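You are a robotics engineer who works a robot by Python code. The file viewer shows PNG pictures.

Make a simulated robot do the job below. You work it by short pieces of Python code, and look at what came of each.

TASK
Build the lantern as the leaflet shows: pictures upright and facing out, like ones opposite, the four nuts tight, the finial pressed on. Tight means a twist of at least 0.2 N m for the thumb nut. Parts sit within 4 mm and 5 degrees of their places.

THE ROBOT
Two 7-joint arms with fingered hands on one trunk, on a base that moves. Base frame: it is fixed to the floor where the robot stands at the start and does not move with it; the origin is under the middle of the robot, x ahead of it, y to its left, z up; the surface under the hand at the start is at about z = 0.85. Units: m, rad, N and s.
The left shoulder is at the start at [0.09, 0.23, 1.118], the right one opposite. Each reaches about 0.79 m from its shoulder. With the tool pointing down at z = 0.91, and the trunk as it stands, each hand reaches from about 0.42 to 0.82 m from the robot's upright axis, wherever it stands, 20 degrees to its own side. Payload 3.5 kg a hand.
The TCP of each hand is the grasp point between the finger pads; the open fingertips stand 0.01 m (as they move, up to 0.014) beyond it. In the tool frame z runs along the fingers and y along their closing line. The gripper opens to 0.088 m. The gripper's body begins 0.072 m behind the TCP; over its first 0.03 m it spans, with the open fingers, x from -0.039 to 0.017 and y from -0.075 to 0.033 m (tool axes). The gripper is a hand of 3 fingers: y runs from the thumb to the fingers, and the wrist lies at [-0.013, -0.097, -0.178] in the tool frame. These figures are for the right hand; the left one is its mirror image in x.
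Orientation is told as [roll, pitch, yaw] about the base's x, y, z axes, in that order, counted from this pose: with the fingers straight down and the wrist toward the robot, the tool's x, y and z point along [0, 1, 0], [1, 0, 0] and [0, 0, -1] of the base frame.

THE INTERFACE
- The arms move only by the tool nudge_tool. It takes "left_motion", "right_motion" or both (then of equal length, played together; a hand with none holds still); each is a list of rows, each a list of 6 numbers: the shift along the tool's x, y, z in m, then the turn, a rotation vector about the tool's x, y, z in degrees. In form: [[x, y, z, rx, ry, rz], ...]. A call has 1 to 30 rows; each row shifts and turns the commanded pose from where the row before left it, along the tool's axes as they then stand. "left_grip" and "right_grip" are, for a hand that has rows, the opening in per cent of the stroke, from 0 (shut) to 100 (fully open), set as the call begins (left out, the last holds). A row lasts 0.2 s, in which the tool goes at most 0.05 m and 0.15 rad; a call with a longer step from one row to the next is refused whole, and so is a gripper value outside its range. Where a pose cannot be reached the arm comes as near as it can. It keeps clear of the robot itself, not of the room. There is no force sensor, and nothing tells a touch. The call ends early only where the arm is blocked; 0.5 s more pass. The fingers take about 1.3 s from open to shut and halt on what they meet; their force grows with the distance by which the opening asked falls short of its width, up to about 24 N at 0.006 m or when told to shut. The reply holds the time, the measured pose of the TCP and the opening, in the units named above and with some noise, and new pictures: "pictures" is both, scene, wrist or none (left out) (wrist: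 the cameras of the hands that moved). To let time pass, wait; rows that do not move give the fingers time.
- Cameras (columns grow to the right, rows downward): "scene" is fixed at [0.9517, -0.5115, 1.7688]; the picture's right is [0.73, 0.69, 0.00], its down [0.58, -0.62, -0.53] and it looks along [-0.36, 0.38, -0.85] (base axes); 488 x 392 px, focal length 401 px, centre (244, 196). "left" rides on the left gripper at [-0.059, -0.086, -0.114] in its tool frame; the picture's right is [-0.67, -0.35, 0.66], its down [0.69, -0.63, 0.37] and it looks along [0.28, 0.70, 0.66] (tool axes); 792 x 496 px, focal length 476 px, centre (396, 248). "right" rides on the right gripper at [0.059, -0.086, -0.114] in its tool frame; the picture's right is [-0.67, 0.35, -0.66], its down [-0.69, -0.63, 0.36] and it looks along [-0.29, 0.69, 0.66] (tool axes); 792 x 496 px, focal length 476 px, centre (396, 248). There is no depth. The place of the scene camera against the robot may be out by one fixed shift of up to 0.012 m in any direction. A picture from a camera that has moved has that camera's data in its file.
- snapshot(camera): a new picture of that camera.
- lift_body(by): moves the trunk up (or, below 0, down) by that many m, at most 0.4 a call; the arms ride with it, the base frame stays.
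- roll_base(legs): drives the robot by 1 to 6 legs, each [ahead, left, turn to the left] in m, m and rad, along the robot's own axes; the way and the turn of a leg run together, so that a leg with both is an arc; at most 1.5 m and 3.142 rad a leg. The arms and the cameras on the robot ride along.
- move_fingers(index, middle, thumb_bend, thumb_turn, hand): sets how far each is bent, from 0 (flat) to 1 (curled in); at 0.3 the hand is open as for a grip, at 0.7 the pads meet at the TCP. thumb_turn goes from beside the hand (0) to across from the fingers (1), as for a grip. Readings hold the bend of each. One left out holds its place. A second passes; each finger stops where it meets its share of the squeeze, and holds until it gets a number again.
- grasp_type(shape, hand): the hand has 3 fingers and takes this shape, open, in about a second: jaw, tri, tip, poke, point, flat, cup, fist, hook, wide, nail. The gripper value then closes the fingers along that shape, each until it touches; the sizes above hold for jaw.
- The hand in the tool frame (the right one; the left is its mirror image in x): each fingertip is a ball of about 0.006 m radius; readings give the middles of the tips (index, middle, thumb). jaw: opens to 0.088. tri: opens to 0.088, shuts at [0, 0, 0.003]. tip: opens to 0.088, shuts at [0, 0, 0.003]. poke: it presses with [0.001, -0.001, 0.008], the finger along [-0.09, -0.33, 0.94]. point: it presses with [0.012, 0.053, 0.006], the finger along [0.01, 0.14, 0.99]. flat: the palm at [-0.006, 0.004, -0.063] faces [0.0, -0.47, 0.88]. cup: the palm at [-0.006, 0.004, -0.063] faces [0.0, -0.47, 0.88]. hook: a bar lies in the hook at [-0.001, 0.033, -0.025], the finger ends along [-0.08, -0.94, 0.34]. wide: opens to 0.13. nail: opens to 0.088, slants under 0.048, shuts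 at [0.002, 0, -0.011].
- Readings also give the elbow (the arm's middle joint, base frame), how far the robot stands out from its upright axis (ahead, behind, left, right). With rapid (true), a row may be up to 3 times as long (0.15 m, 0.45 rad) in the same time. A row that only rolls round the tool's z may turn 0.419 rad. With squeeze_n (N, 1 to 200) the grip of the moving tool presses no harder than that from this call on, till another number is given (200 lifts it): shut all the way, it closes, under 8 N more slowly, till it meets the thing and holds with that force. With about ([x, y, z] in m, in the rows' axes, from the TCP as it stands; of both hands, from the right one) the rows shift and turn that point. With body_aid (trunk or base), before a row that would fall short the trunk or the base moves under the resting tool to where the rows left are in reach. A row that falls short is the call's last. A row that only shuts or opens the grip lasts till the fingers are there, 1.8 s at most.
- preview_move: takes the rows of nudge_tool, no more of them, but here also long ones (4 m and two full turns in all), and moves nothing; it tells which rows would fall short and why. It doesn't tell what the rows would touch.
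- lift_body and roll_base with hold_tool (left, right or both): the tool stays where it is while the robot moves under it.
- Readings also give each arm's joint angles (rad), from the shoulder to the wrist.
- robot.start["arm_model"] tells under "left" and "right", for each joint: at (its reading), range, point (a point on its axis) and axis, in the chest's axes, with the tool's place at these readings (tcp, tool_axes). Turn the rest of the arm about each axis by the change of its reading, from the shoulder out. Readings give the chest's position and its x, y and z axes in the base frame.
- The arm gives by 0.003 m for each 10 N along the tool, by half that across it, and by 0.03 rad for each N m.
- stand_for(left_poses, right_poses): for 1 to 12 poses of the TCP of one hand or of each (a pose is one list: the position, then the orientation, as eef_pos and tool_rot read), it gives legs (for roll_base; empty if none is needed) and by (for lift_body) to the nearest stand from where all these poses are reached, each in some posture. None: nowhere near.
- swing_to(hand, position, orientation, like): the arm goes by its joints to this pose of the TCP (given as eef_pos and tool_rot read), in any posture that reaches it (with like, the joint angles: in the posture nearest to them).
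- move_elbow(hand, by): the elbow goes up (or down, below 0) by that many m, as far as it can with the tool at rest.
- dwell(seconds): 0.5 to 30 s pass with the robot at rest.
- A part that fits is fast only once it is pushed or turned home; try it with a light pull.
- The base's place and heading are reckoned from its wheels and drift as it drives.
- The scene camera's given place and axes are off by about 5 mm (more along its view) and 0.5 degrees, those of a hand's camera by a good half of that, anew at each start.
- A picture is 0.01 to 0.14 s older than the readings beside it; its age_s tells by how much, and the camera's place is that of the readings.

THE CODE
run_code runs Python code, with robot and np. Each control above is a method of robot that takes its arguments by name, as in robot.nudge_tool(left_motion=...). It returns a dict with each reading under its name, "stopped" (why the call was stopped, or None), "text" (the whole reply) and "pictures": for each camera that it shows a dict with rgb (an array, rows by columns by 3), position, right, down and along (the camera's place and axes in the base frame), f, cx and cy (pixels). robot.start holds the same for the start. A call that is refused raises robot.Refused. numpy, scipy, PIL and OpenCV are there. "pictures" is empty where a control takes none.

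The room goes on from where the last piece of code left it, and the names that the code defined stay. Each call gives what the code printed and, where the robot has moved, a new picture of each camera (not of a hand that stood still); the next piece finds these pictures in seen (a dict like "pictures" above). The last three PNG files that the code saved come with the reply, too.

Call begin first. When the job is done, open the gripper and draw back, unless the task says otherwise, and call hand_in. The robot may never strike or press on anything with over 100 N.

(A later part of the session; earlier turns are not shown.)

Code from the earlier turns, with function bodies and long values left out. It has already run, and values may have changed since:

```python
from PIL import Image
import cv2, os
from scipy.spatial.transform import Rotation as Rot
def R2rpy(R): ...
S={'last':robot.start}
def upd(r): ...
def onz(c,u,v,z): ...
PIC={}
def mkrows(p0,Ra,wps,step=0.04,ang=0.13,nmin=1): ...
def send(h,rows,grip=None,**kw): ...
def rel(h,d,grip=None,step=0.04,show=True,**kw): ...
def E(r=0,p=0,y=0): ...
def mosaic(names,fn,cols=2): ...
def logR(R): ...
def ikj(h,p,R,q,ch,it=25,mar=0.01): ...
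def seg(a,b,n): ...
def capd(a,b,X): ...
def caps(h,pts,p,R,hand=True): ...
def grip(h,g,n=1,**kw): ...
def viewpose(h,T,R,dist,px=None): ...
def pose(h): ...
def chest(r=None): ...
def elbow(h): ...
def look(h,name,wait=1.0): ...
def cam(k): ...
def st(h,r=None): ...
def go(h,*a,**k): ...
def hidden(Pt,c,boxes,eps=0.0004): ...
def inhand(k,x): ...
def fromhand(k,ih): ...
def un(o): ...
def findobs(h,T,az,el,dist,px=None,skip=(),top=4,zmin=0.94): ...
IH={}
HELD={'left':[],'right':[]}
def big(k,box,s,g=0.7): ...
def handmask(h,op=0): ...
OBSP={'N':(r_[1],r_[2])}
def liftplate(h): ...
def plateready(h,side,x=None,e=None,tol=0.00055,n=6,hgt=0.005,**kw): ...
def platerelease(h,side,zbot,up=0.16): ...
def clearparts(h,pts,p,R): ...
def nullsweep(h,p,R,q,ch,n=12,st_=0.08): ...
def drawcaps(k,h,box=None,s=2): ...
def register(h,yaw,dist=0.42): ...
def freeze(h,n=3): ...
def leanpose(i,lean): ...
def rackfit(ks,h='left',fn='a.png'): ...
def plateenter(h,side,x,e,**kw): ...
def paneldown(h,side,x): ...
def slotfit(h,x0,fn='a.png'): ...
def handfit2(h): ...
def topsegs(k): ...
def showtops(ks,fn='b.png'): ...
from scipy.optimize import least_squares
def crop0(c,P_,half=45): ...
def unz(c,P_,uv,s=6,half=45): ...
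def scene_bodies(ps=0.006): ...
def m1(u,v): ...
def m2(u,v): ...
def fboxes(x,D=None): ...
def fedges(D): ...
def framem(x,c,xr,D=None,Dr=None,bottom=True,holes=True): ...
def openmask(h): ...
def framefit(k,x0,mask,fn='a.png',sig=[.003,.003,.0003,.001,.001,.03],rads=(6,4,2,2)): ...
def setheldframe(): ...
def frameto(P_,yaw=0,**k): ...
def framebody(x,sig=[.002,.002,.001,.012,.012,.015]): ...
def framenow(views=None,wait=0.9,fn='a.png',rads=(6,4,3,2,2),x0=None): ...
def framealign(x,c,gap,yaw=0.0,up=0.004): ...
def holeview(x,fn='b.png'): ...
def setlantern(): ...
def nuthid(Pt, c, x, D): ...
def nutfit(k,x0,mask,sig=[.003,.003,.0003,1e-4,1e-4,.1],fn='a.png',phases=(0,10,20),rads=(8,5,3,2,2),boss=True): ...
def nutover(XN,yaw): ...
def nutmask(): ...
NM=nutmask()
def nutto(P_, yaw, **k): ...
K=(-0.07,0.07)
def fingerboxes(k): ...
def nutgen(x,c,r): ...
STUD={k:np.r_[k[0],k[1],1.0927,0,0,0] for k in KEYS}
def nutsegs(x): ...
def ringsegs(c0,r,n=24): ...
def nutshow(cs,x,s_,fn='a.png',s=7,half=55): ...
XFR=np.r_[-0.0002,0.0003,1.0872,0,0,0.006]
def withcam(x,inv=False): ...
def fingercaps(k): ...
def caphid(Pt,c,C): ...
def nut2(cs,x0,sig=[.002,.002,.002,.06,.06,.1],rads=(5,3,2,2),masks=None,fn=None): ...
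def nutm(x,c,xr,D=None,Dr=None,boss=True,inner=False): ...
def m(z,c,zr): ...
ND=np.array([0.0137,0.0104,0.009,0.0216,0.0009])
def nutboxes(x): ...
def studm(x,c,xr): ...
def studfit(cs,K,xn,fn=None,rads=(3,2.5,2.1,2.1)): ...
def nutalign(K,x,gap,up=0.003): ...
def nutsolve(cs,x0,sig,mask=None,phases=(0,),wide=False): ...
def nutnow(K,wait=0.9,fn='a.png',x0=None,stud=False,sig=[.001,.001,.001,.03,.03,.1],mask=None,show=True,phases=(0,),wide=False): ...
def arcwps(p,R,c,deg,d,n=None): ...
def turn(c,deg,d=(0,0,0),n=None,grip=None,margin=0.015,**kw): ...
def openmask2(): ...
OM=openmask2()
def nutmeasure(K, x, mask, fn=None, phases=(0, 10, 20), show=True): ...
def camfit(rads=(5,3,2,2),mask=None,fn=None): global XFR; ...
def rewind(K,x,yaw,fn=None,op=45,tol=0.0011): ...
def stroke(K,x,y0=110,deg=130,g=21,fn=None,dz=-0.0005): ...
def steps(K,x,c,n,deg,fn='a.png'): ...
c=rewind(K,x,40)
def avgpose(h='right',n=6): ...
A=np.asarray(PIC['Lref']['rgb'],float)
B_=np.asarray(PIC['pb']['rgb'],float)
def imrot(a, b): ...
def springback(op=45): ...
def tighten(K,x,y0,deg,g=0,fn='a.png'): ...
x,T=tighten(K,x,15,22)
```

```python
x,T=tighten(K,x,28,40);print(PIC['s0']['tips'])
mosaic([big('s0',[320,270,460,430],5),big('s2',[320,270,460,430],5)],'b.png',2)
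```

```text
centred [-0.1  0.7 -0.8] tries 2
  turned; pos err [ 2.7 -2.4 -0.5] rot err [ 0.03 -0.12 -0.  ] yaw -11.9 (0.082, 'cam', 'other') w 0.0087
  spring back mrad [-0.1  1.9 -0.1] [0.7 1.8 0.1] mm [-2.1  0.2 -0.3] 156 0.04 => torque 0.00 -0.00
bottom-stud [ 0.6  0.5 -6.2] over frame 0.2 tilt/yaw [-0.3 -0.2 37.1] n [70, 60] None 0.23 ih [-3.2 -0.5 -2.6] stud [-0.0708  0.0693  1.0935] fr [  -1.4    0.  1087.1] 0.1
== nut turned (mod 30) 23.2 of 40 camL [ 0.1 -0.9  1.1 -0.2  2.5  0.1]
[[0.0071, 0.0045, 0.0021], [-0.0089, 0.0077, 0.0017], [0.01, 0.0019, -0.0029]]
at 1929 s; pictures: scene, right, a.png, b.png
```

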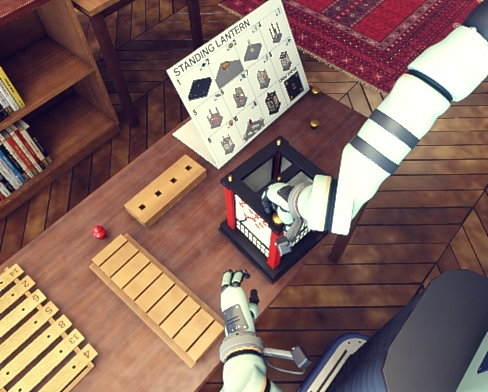

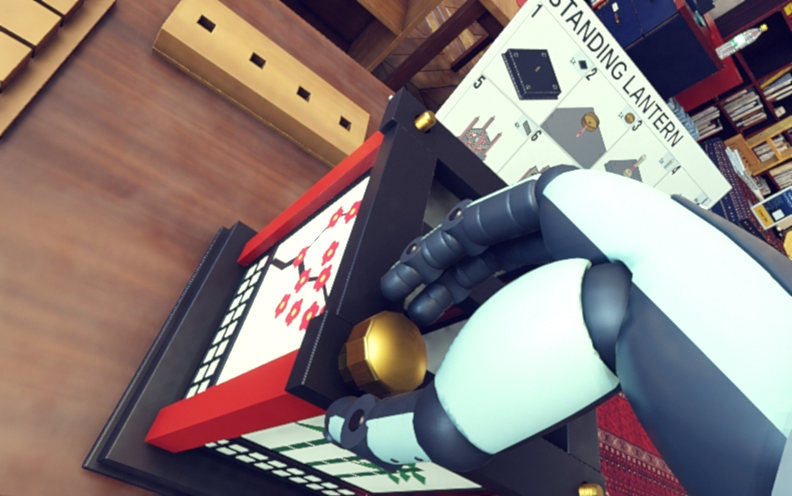

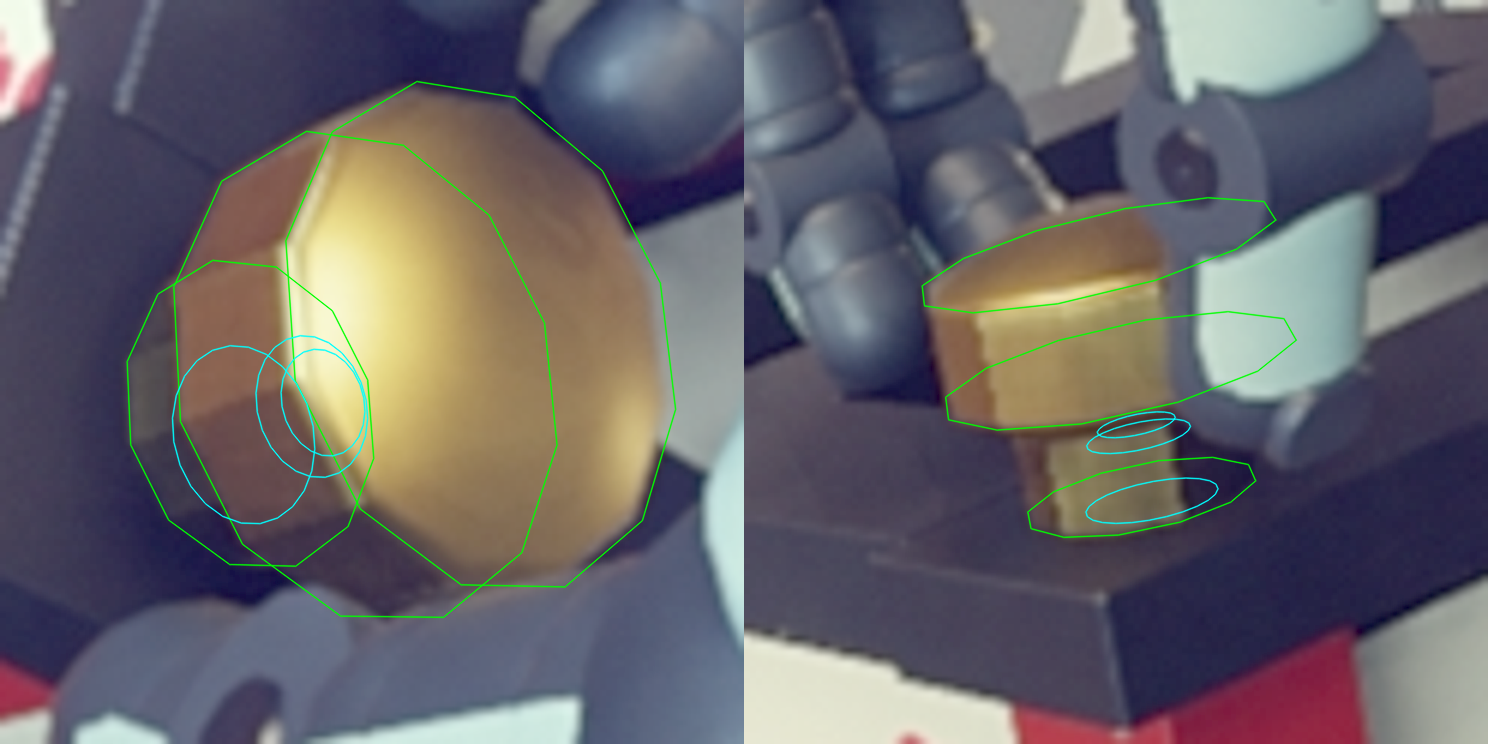

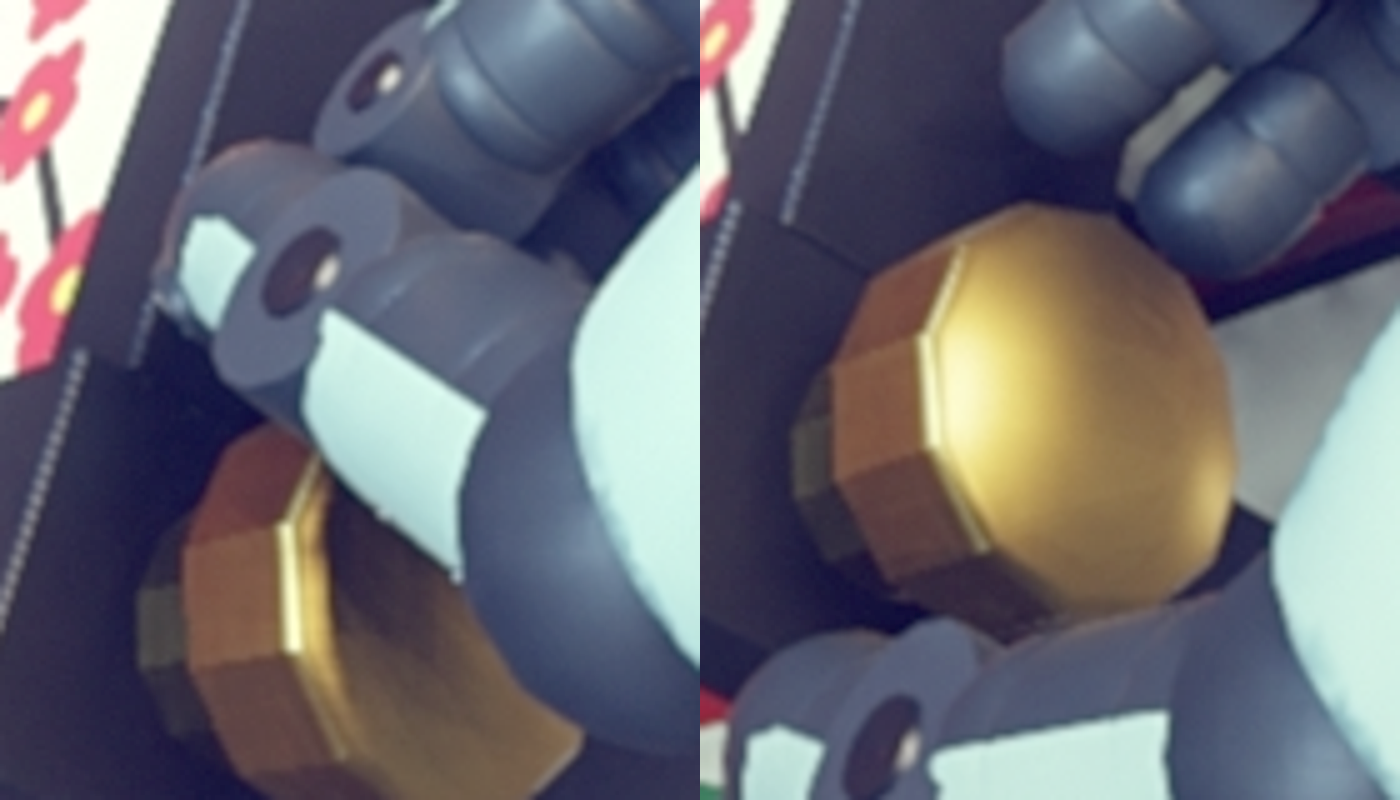

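```python
NUTS=[K];XN={K:x.copy()};setlantern()
rel('right',[0,0,0.05],step=0.01,show=False)
go('right',[-0.10,-0.12,1.19],E(0,0,20),show=False)
R=E(0,0,55);p=viewpose('right',[0,0,1.0],R,0.36,(190,200));print(p);go('right',p,R,show=False)
look('right','pa');look('left','pb',0);cs=camfit(fn='a.png',mask=openmask('right'));print(XFR,[(b['name'],(b['x'][:2]*1000).round(1),b['n']) for b in S['B'][1:5]],S['cacc'])
```

```text
[ 0.0027 -0.1412  1.1843]
[-0.0017  0.0005  1.0871 -0.0001 -0.0004  0.0054] [((0.07, -0.07), array([ 69.6, -69.4]), [31, 0]), ((0.07, 0.07), array([69.8, 70.4]), [5, 34]), ((-0.07, -0.07), array([-69.8, -71.3]), [43, 0]), ((-0.07, 0.07), array([-70.2,  69.1]), [8, 25])] [-0.0005  0.0006 -0.0008 -0.0009  0.0017  0.0018 -0.0007 -0.0007  0.0014 -0.0006  0.0032 -0.0011]
at 1935 s; pictures: scene, right, a.png
```

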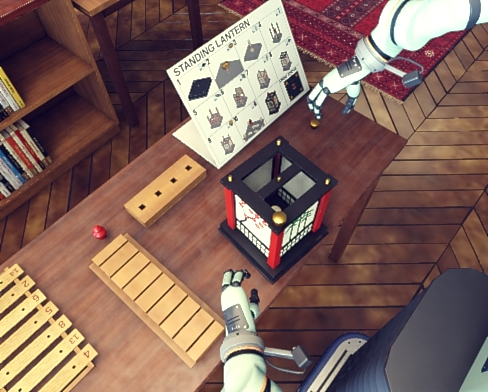

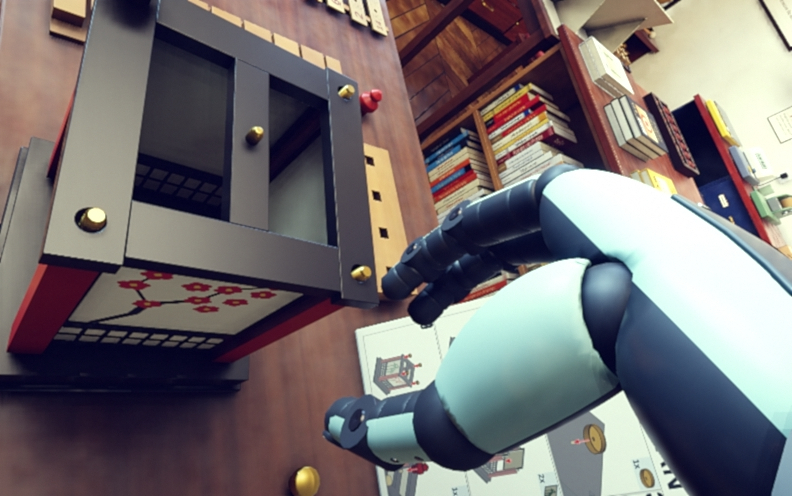

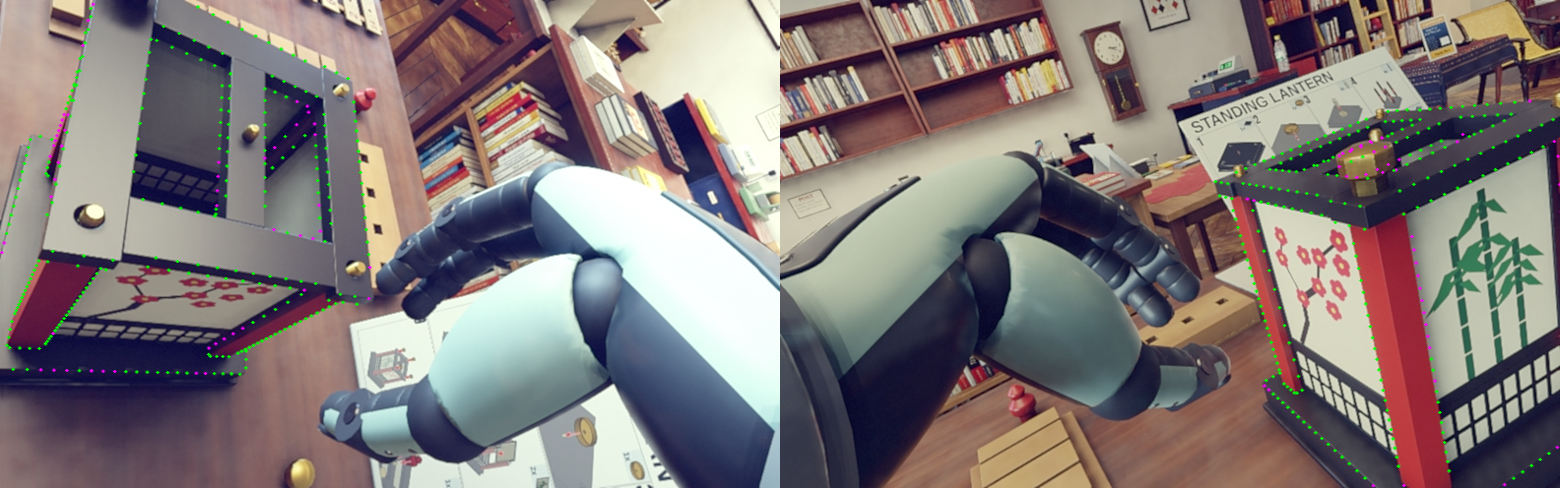

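```python
c=cam('pa');print(onz(c,306,480,0.8705))
N2=onz(c,306,480,0.8705)
go('right',[0.05,-0.26,1.12],E(0,0,30),show=False)
r=upd(robot.lift_body(by=-0.08,hold_tool='both'));print(r['stopped'],chest()[0],elbow('right'),elbow('left'));st('left')
R=E(0,0,30);p=viewpose('right',N2,R,0.24,(300,300));print(p)
go('right',p,R);look('right','n1')
xn=nutfit('n1',np.r_[N2[:2],0.8707,0,0,0],OM,sig=[.006,.006,.0003,1e-4,1e-4,.1],rads=(12,8,5,3,2,2))
```

```text
[ 0.1616 -0.1833  0.8705]
None [-0.5091 -0.0242  1.2146] [-0.2653 -0.4809  1.3514] [-0.4727  0.5218  1.1962]
left t 1938.8 p [-0.1255  0.1976  1.0951] rpy [-34.3 -27.6  -6.3] w 0.0203 q [ 0.32  1.52 -0.38  2.44  0.76 -0.42  1.48] stop None
[ 0.1263 -0.2108  0.9511]
right t 1941.0 p [ 0.125  -0.2104  0.949 ] rpy [ 0.1  0.1 29.9] w 0.0384 q [ 1.62  1.08 -1.94  1.44  1.76 -0.44  0.46] stop None
   err mm [-1.2  0.5 -2.1] deg [ 0.   0.1 -0.1] clear (0.098, 'cam', 'lantern')
fit [ 0.1639 -0.184   0.8703  0.      0.      0.259 ] sd [ 0.19  0.05  0.26  0.1   0.1  14.38] n [69] med res 0.21
at 1942 s; pictures: scene, right, a.png
```

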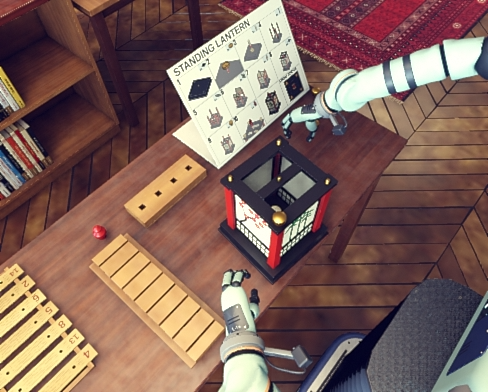

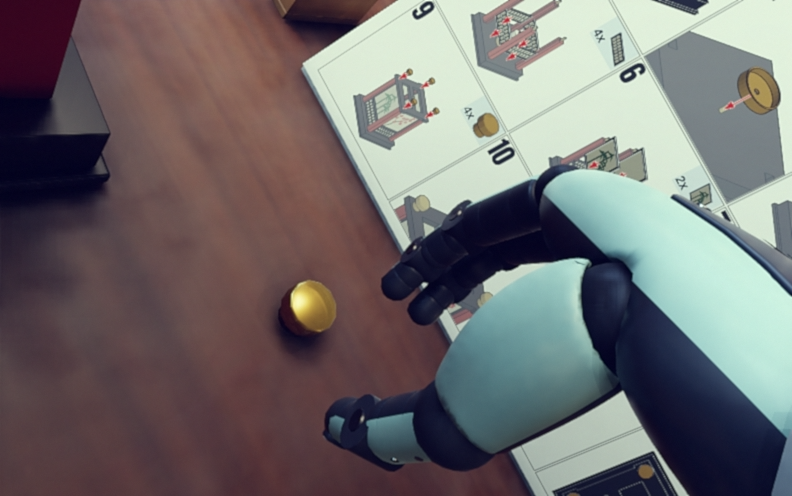

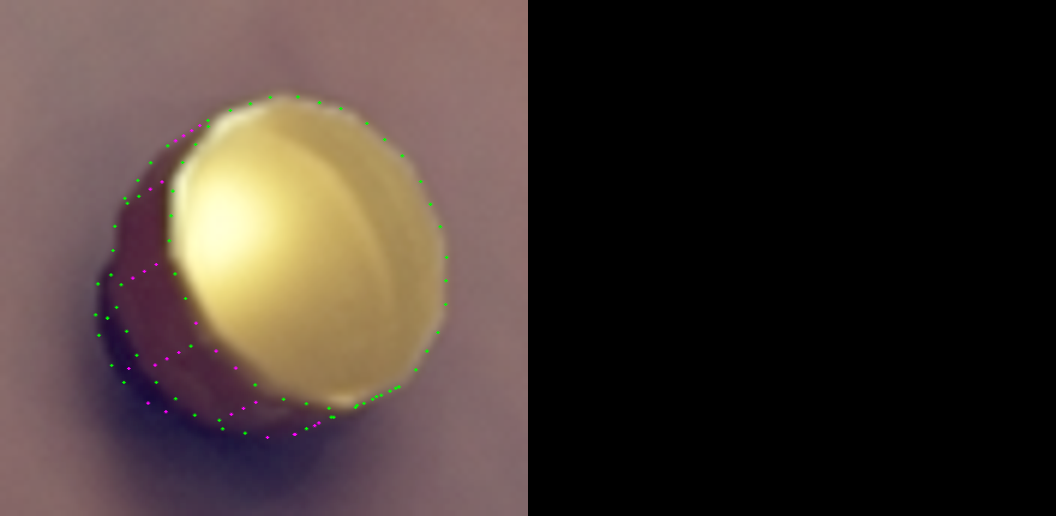

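```python
NP=np.array([-0.0015,0.0004,-0.0028])
def nutpick(XN_,yaw,g=19,pitch=0,margin=0.01,skip=()):
    R=E(0,pitch,yaw);G=XN_[:3]-R@NP
    go('right',G+[0,0,0.05],R,grip=48,step=0.02,margin=margin,show=False,skip=skip)
    go('right',G+[0,0,0.03],R,step=0.01,margin=margin,show=False,skip=skip);look('right','n1')
    x=nutfit('n1',XN_,OM,fn=None,phases=(0,10,20));d=inhand('n1',x)[0]-NP;print('  offset',(d*1000).round(1))
    assert np.linalg.norm((pose('right')[1]@d)[:2])<0.008 and S['n'][0]>30
    p,R=pose('right');dw=R@d;send('right',mkrows(p,R,[(p+dw+[0,0,0.015],R),(p+dw,R)],0.005))
    for i in range(3):
        look('right','n2');x=nutfit('n2',x,OM,phases=(0,),fn=None);d=inhand('n2',x)[0]-NP;print('  off',(d*1000).round(1))
        if np.abs(d).max()<0.0009: break
        if i<2: rel('right',pose('right')[1]@d*0.9,step=0.002,show=False)
    ih=inhand('n2',x);grip('right',g,n=2,squeeze_n=200);rel('right',[0,0,0.03],step=0.006,show=False);look('right','n3')
    x=nutfit('n3',fromhand('n3',ih),NM,sig=[.001,.001,.0005,.03,.03,.1],phases=(0,));IH['right']=inhand('n3',x);print(IH['right'][0],np.degrees(x[3:]),S['last']['right_fingertips'],S['last']['right_grip_width'])
    HELD['right']=[(np.array([-0.002,0,0]),np.array([-0.002,0,0.008]),0.012)];return x
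x=nutpick(xn,30)
```

```text
fit [ 0.1639 -0.185   0.8702  0.      0.      0.2722] sd [ 0.16  0.05  0.22  0.1   0.1  14.2 ] n [53] med res 0.13
  offset [-0.7 -0.7 30.4]
fit [ 0.1633 -0.1843  0.8699  0.      0.      0.2584] sd [ 0.16  0.04  0.19  0.1   0.1  10.88] n [59] med res 0.22
  off [ 1.   0.5 -0.5]
fit [ 0.1633 -0.1842  0.8701  0.     -0.      0.2529] sd [ 0.16  0.04  0.2   0.1   0.1  10.73] n [59] med res 0.2
  off [0.6 0.5 0.1]
right t 1950.7 p [ 0.1623 -0.1844  0.868 ] rpy [-0.4 -0.2 30.5] w 0.0183 q [ 1.41  0.83 -1.82  1.06  1.88 -0.41  0.21] stop None
fit [ 0.1648 -0.1848  0.9015 -0.0013 -0.0022  0.2565] sd [ 0.27  0.07  0.28  7.99  7.23 13.59] n [44] med res 0.12
[-0.0013  0.0008 -0.003 ] [-0.0733 -0.1255 14.6955] [[0.0062, 0.0154, 0.0036], [-0.0093, 0.0151, 0.0026], [-0.0002, -0.0177, 0.0019]] 0.02
at 1953 s; pictures: scene, right, a.png
```

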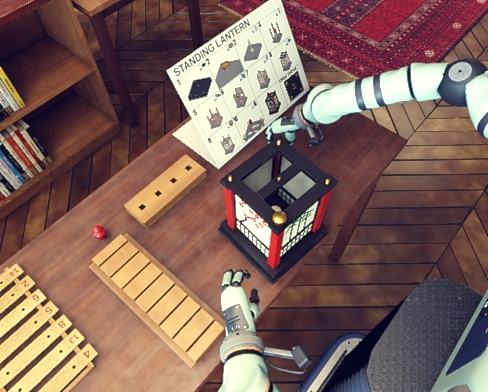

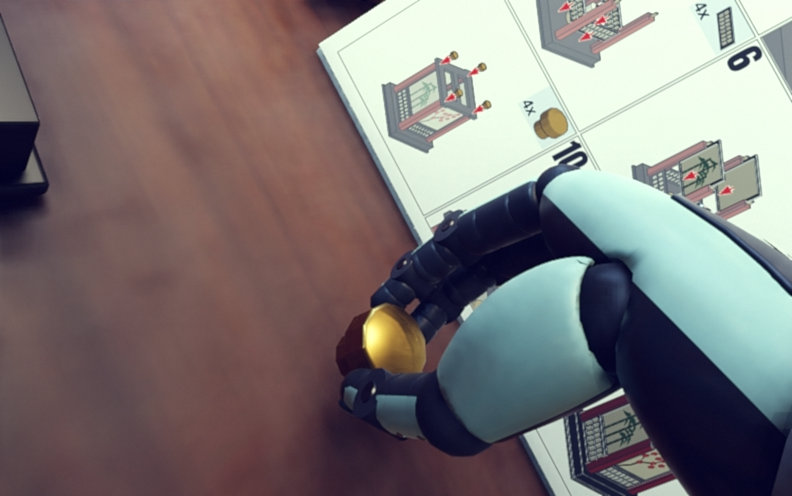

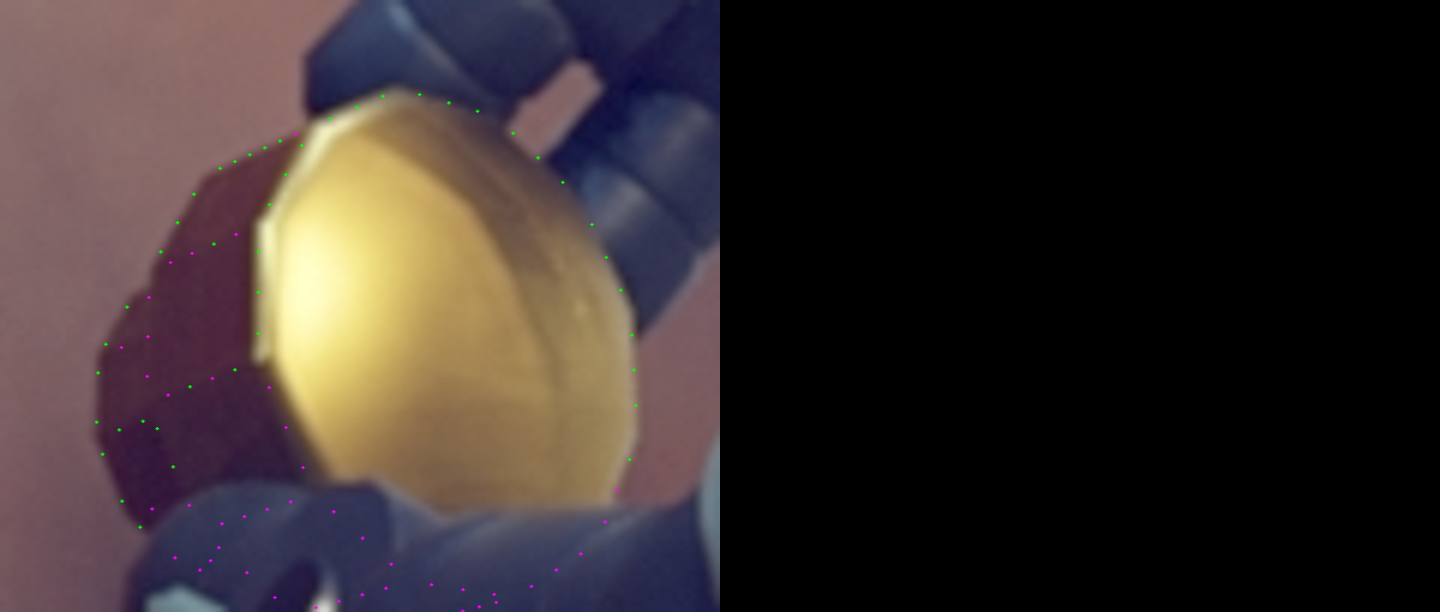

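```python
p,R=pose('right');go('right',[p[0]-0.01,p[1]-0.02,1.16],R,step=0.025,show=False)
r=upd(robot.lift_body(by=0.08,hold_tool='both'));print(r['stopped'],chest()[0],elbow('right'))
K=(0.07,-0.07);STUD[K]=np.r_[0.0692,-0.0697,1.0935,0,0,0]
nutto([K[0],K[1],1.0935+ND[3]+0.02],85,step=0.02,margin=0.005)
for az in (110,125,150):
    print(az);r_=findobs('left',[*K,1.10],az,20,0.34,px=(600,150),top=3)
```

```text
None [-0.5259 -0.0251  1.2935] [-0.1832 -0.3857  1.3938]
right t 1961.4 p [ 0.0675 -0.0682  1.133 ] rpy [-0.1 -0.5 84.9] w 0.0195 q [ 1.52  0.86 -1.42  1.22  2.51 -1.16 -0.55] stop None
   err mm [-1.2  2.5  0.9] deg [ 0.4  0.2 -0.1] clear (0.017, 'held', 'lantern')
110
0.02 [-0.011  0.135  1.099] [-69.  19. -14.] (600, 150) (0.102, 'palm', 'lantern') 0.027
125
0.16 [-0.038  0.122  1.102] [-57.   3.  -4.] (600, 150) (0.095, 'palm', 'lantern') 0.023
-0.05 [-0.055  0.112  1.099] [-66.  14.  -0.] (600, 150) (0.084, 'palm', 'lantern') 0.014
-0.33 [-0.071  0.1    1.101] [-74.  26.   2.] (600, 150) (0.071, 'palm', 'lantern') 0.003
150
1.35 [-0.054  0.076  1.21 ] [ 40. -26. -55.] (600, 150) (0.138, 'palm', 'lantern') 0.072
1.31 [-0.056  0.062  1.224] [ 53. -19. -65.] (600, 150) (0.146, 'palm', 'lantern') 0.089
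1.27 [-0.055  0.086  1.193] [ 24. -31. -43.] (600, 150) (0.128, 'palm', 'lantern') 0.056
at 1961 s; pictures: scene, right
```

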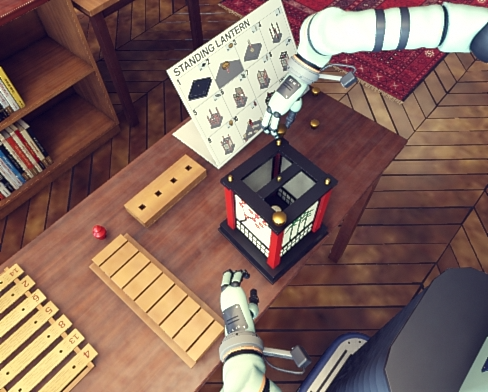

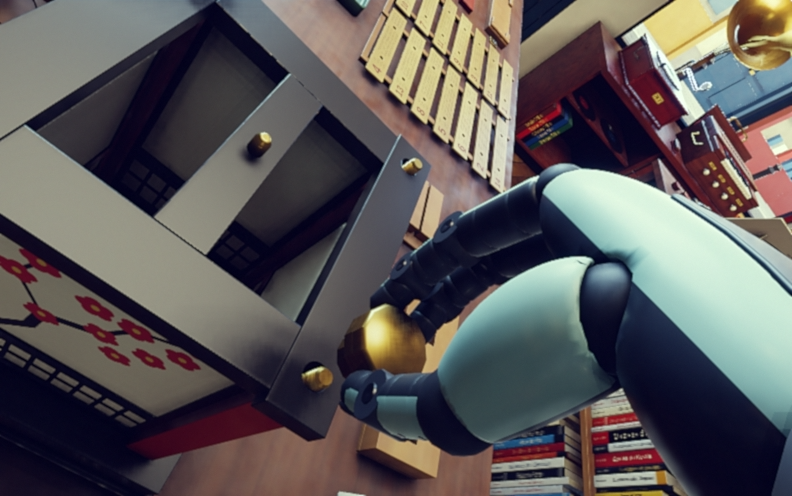

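```python
def chooseobs(K,cands,y0,y1,z=1.106,top=5):
    out=[];import io,contextlib
    p,R=pose('right');q=np.array(S['last']['right_joint angles']);ch=chest();Cs=[]
    for y in np.linspace(y0,y1,9):
        Rr=E(0,0,y);pr=np.r_[K,z];q,e,pts=ikj('right',pr,Rr,q,ch,40);Cs+=[(a,b,r) for nm,a,b,r in caps('right',pts,pr,Rr)[1:]]
    for az,el,dist,px in cands:
        with contextlib.redirect_stdout(io.StringIO()): r_=findobs('left',[*K,1.10],az,el,dist,px=px)
        for sc,pl,Rl,_,cl,fd in r_[:6]:
            ql,e,pts=ikj('left',pl,Rl,np.array(S['last']['left_joint angles']),ch,40,0.12)
            Cl=[(a,b,r) for nm,a,b,r in caps('left',pts,pl,Rl)[1:]]+[(pl+Rl@[0,-0.03,0],pl+Rl@[0,0.03,0],0.015)]
            d=min(capd(a,b,seg(a2,b2,4))-r-r2 for a,b,r in Cl for a2,b2,r2 in Cs)
            out.append((sc+30*min(d-0.06,0),pl,Rl,(az,el,dist),round(d,3),fd))
    out.sort(key=lambda a:-a[0])
    for o in out[:top]: print(round(o[0],2),o[1].round(3),np.degrees(R2rpy(o[2])).round(),o[3:])
    return out
o=chooseobs(K,[(az,el,d,(600,150)) for az in (118,152,162) for el in (18,) for d in (0.37,0.41)],95,-30,top=8)
```

```text
1.14 [-0.076  0.177  1.114] [-74.  22.  -6.] ((118, 18, 0.41), np.float64(0.163), np.float64(0.075))
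0.78 [-0.04   0.153  1.101] [-65.  10.  -8.] ((118, 18, 0.37), np.float64(0.141), np.float64(0.048))
0.58 [-0.058  0.143  1.101] [-74.  22.  -6.] ((118, 18, 0.37), np.float64(0.144), np.float64(0.041))
0.05 [-0.118  0.003  1.245] [ 78.   1. -69.] ((162, 18, 0.37), np.float64(0.031), np.float64(0.115))
0.01 [-0.114  0.022  1.24 ] [ 68.  -9. -63.] ((162, 18, 0.37), np.float64(0.029), np.float64(0.122))
at 1961 s; pictures: none, as the robot has not moved
```

```python
pl,Rl=pose('left');go('left',[-0.12,0.22,1.13],Rl,show=False);go('left',o[0][1],o[0][2]);OBSP[K]=(o[0][1],o[0][2])
x,e=nutnow(K,stud=True,wide=True);s_,n=studfit(S['ncs'],K,x,fn='b.png',rads=(4,3,2.1,2.1));print(s_,n)
```

```text
left t 1965.2 p [-0.0742  0.1764  1.1135] rpy [-74.2  21.5  -6.4] w 0.0203 q [ 1.69  1.19 -2.26  1.78  0.59  0.66  2.25] stop None
   err mm [ 1.7 -0.5 -0.1] deg [-0.2 -0.1 -0.3] clear (0.147, 'palm', 'lantern')
bottom-stud [-1.4 -1.7 22.1] over frame 28.1 tilt/yaw [-4.5 -1.5 67.3] n [43, 58] [21, 22] 0.39 ih [-0.3  0.2 -4.3] stud [ 0.0702 -0.0702  1.0931] fr [  -0.9   -0.1 1087.1] 0.2
[ 0.0705 -0.07    1.0929] [22, 22]
at 1966 s; pictures: scene, left, a.png, b.png
```

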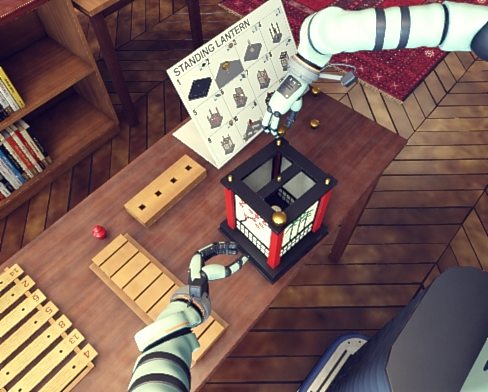

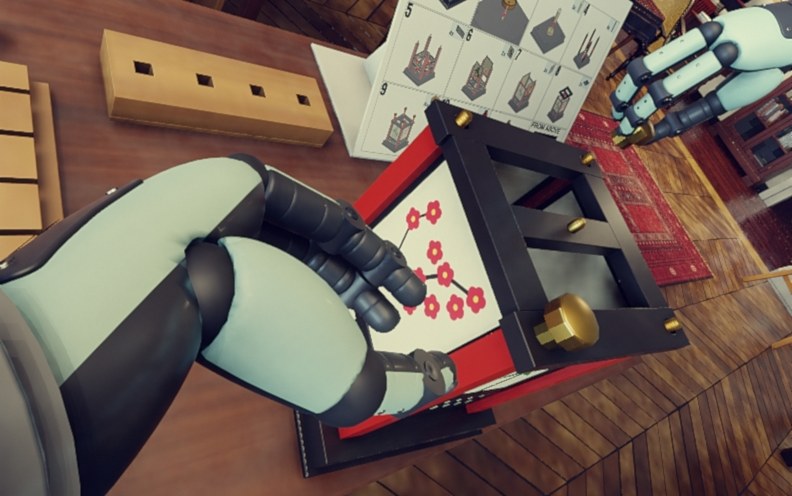

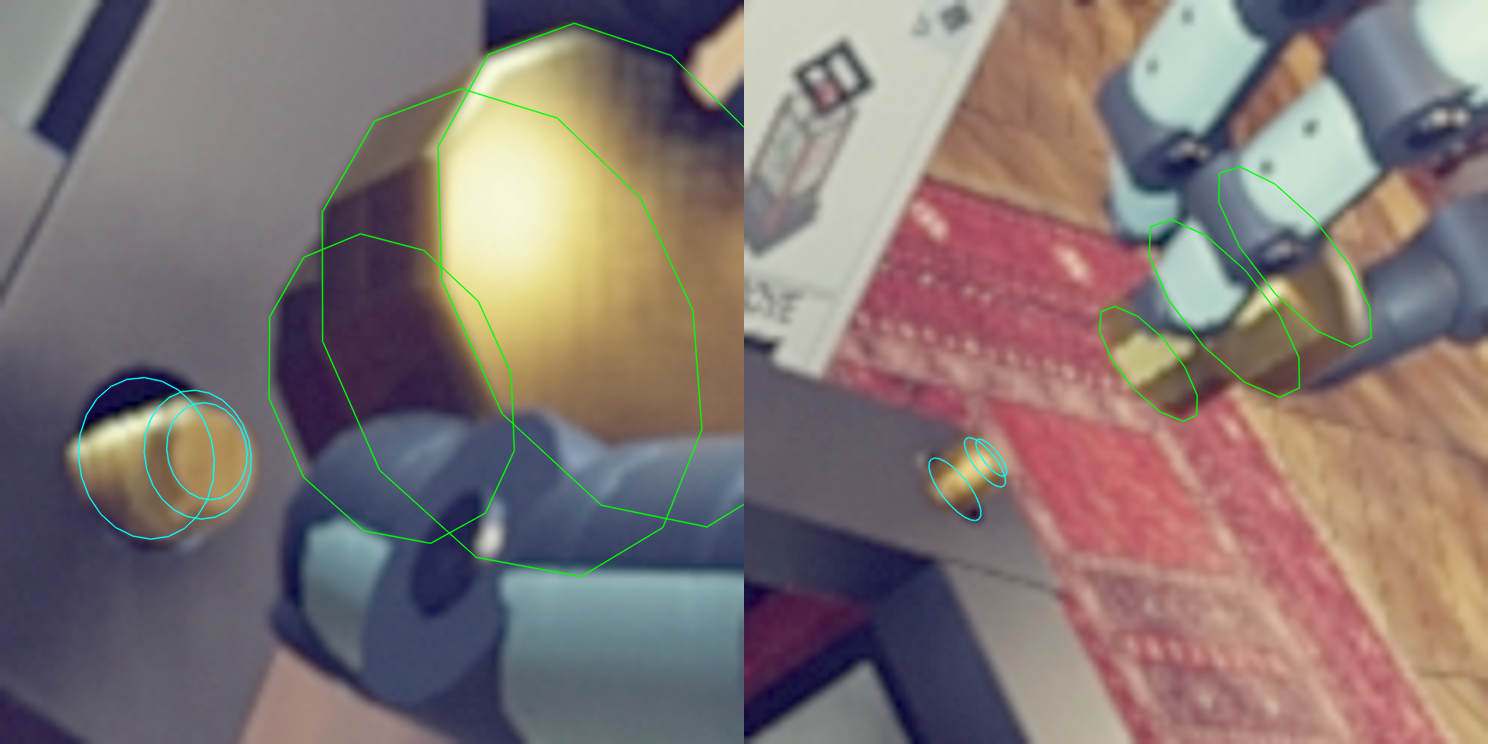

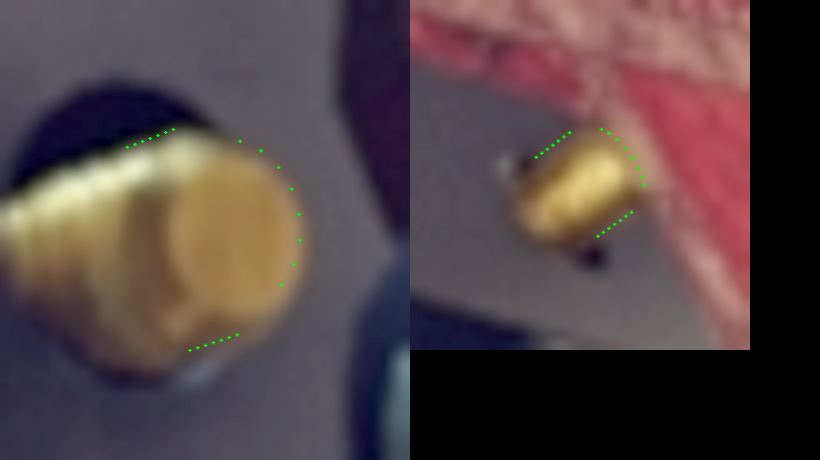

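```python
STUD[K][:3]=s_
xp=nutfit('n3',fromhand('n3',inhand('n2',nutfit('n2',xn,OM,phases=(0,10,20),fn=None))),NM,sig=[.0006,.0006,.0003,.02,.02,.1],phases=(0,),fn=None);IHP=inhand('n3',xp);print(IHP[0],np.degrees(xp[3:]))
x0=withcam(fromhand('pa',IHP));print(x0[:3],np.degrees(x0[3:]))
nutshow(S['ncs'],x0,STUD[K],fn='a.png',s=6,half=62)
x1=nut2(S['ncs'],x0,sig=[.0007,.0007,.0005,.015,.015,.1],rads=(3,2,2),fn='c.png');print(x1[:3],np.degrees(x1[3:]),S['n'],S['res'])
mosaic([big('n3',[325,290,445,400],6),big('pa',[325,290,445,400],6)],'b.png',2)
```

```text
fit [ 0.1632 -0.1841  0.8703 -0.      0.      0.7772] sd [ 0.16  0.04  0.2   0.1   0.1  10.76] n [59] med res 0.2
fit [ 0.1648 -0.1848  0.9015 -0.0014 -0.0021  0.7803] sd [ 0.21  0.07  0.21  7.5   6.83 13.52] n [44] med res 0.12
[-0.0013  0.0008 -0.003 ] [-0.0826 -0.1201 44.7079]
[ 0.0694 -0.0697  1.1355] [ 0.3152  0.0391 99.1158]
[ 0.0685 -0.0703  1.136 ] [ 0.2563 -0.3116 99.4001] [46, 60] 0.575967370867758
at 1966 s; pictures: a.png, c.png, b.png
```

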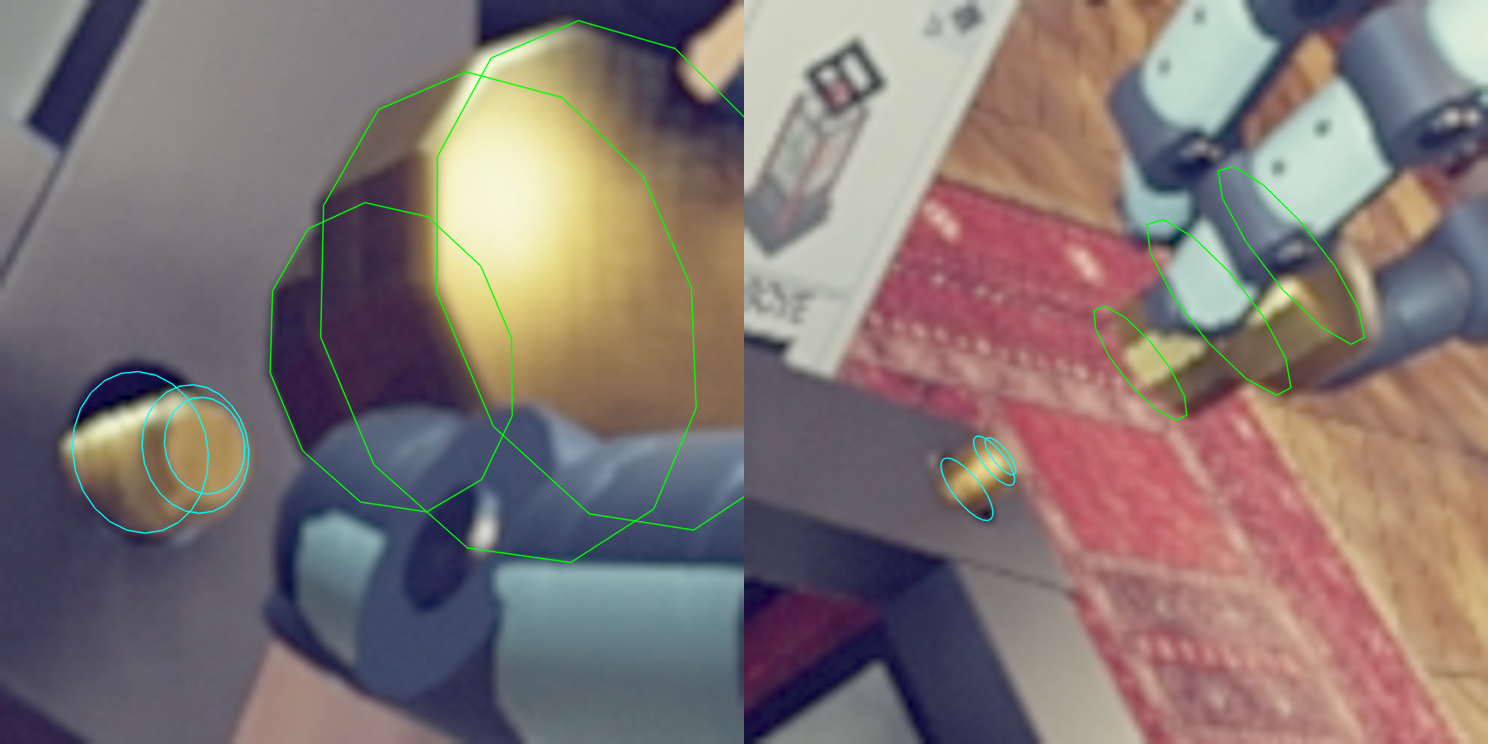

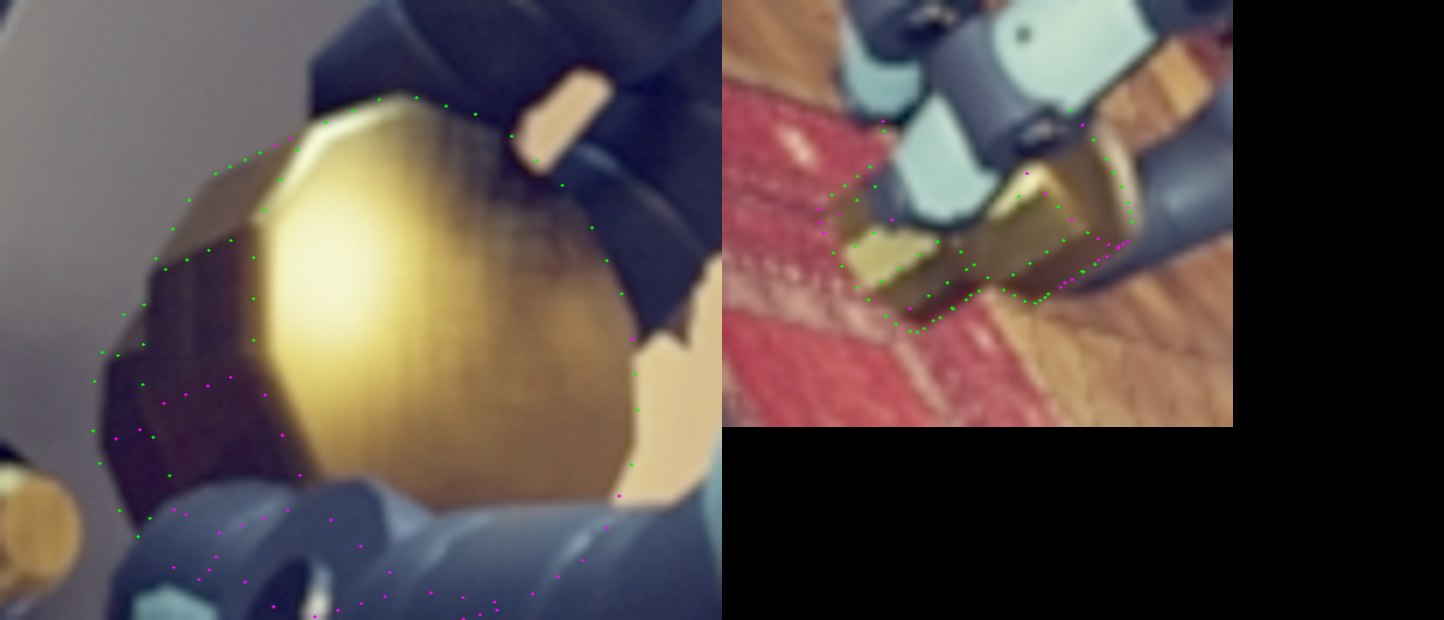

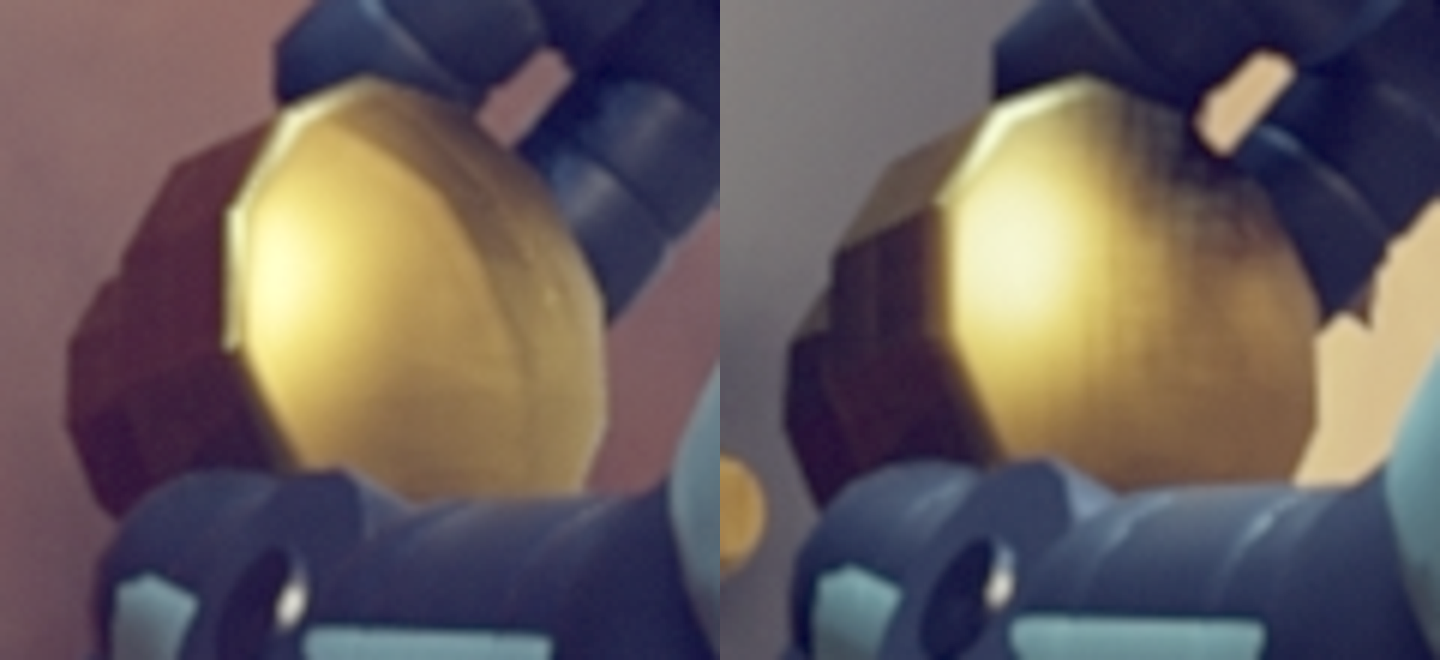

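```python
x,e=nutnow(K,wait=None,wide=True,fn=None)
nutalign(K,x,0.014);x,e=nutnow(K,wide=True,fn='b.png')
nutalign(K,x,0.003);x,e=nutnow(K,wide=True)
```

```text
bottom-stud [-1.6 -2.  22.4] over frame 28.2 tilt/yaw [-4.  -2.3 67.5] n [43, 60] None 0.39 ih [-0.1 -0.  -4.3] stud [ 0.0705 -0.07    1.0929] fr [  -0.9   -0.1 1087.1] 0.2
bottom-stud [ 0.4  0.4 12.7] over frame 18.5 tilt/yaw [-0.8  1.1 69.4] n [43, 61] None 0.41 ih [-0.8  0.3 -4.1] stud [ 0.0705 -0.07    1.0929] fr [  -1.    -0.2 1087.1] 0.2
bottom-stud [ 0.3 -0.5  3.9] over frame 9.7 tilt/yaw [ 0.   0.7 68.8] n [44, 63] None 0.42 ih [-1.   0.  -4.5] stud [ 0.0705 -0.07    1.0929] fr [  -1.    -0.4 1087.1] 0.2
at 1972 s; pictures: scene, right, b.png, a.png
```

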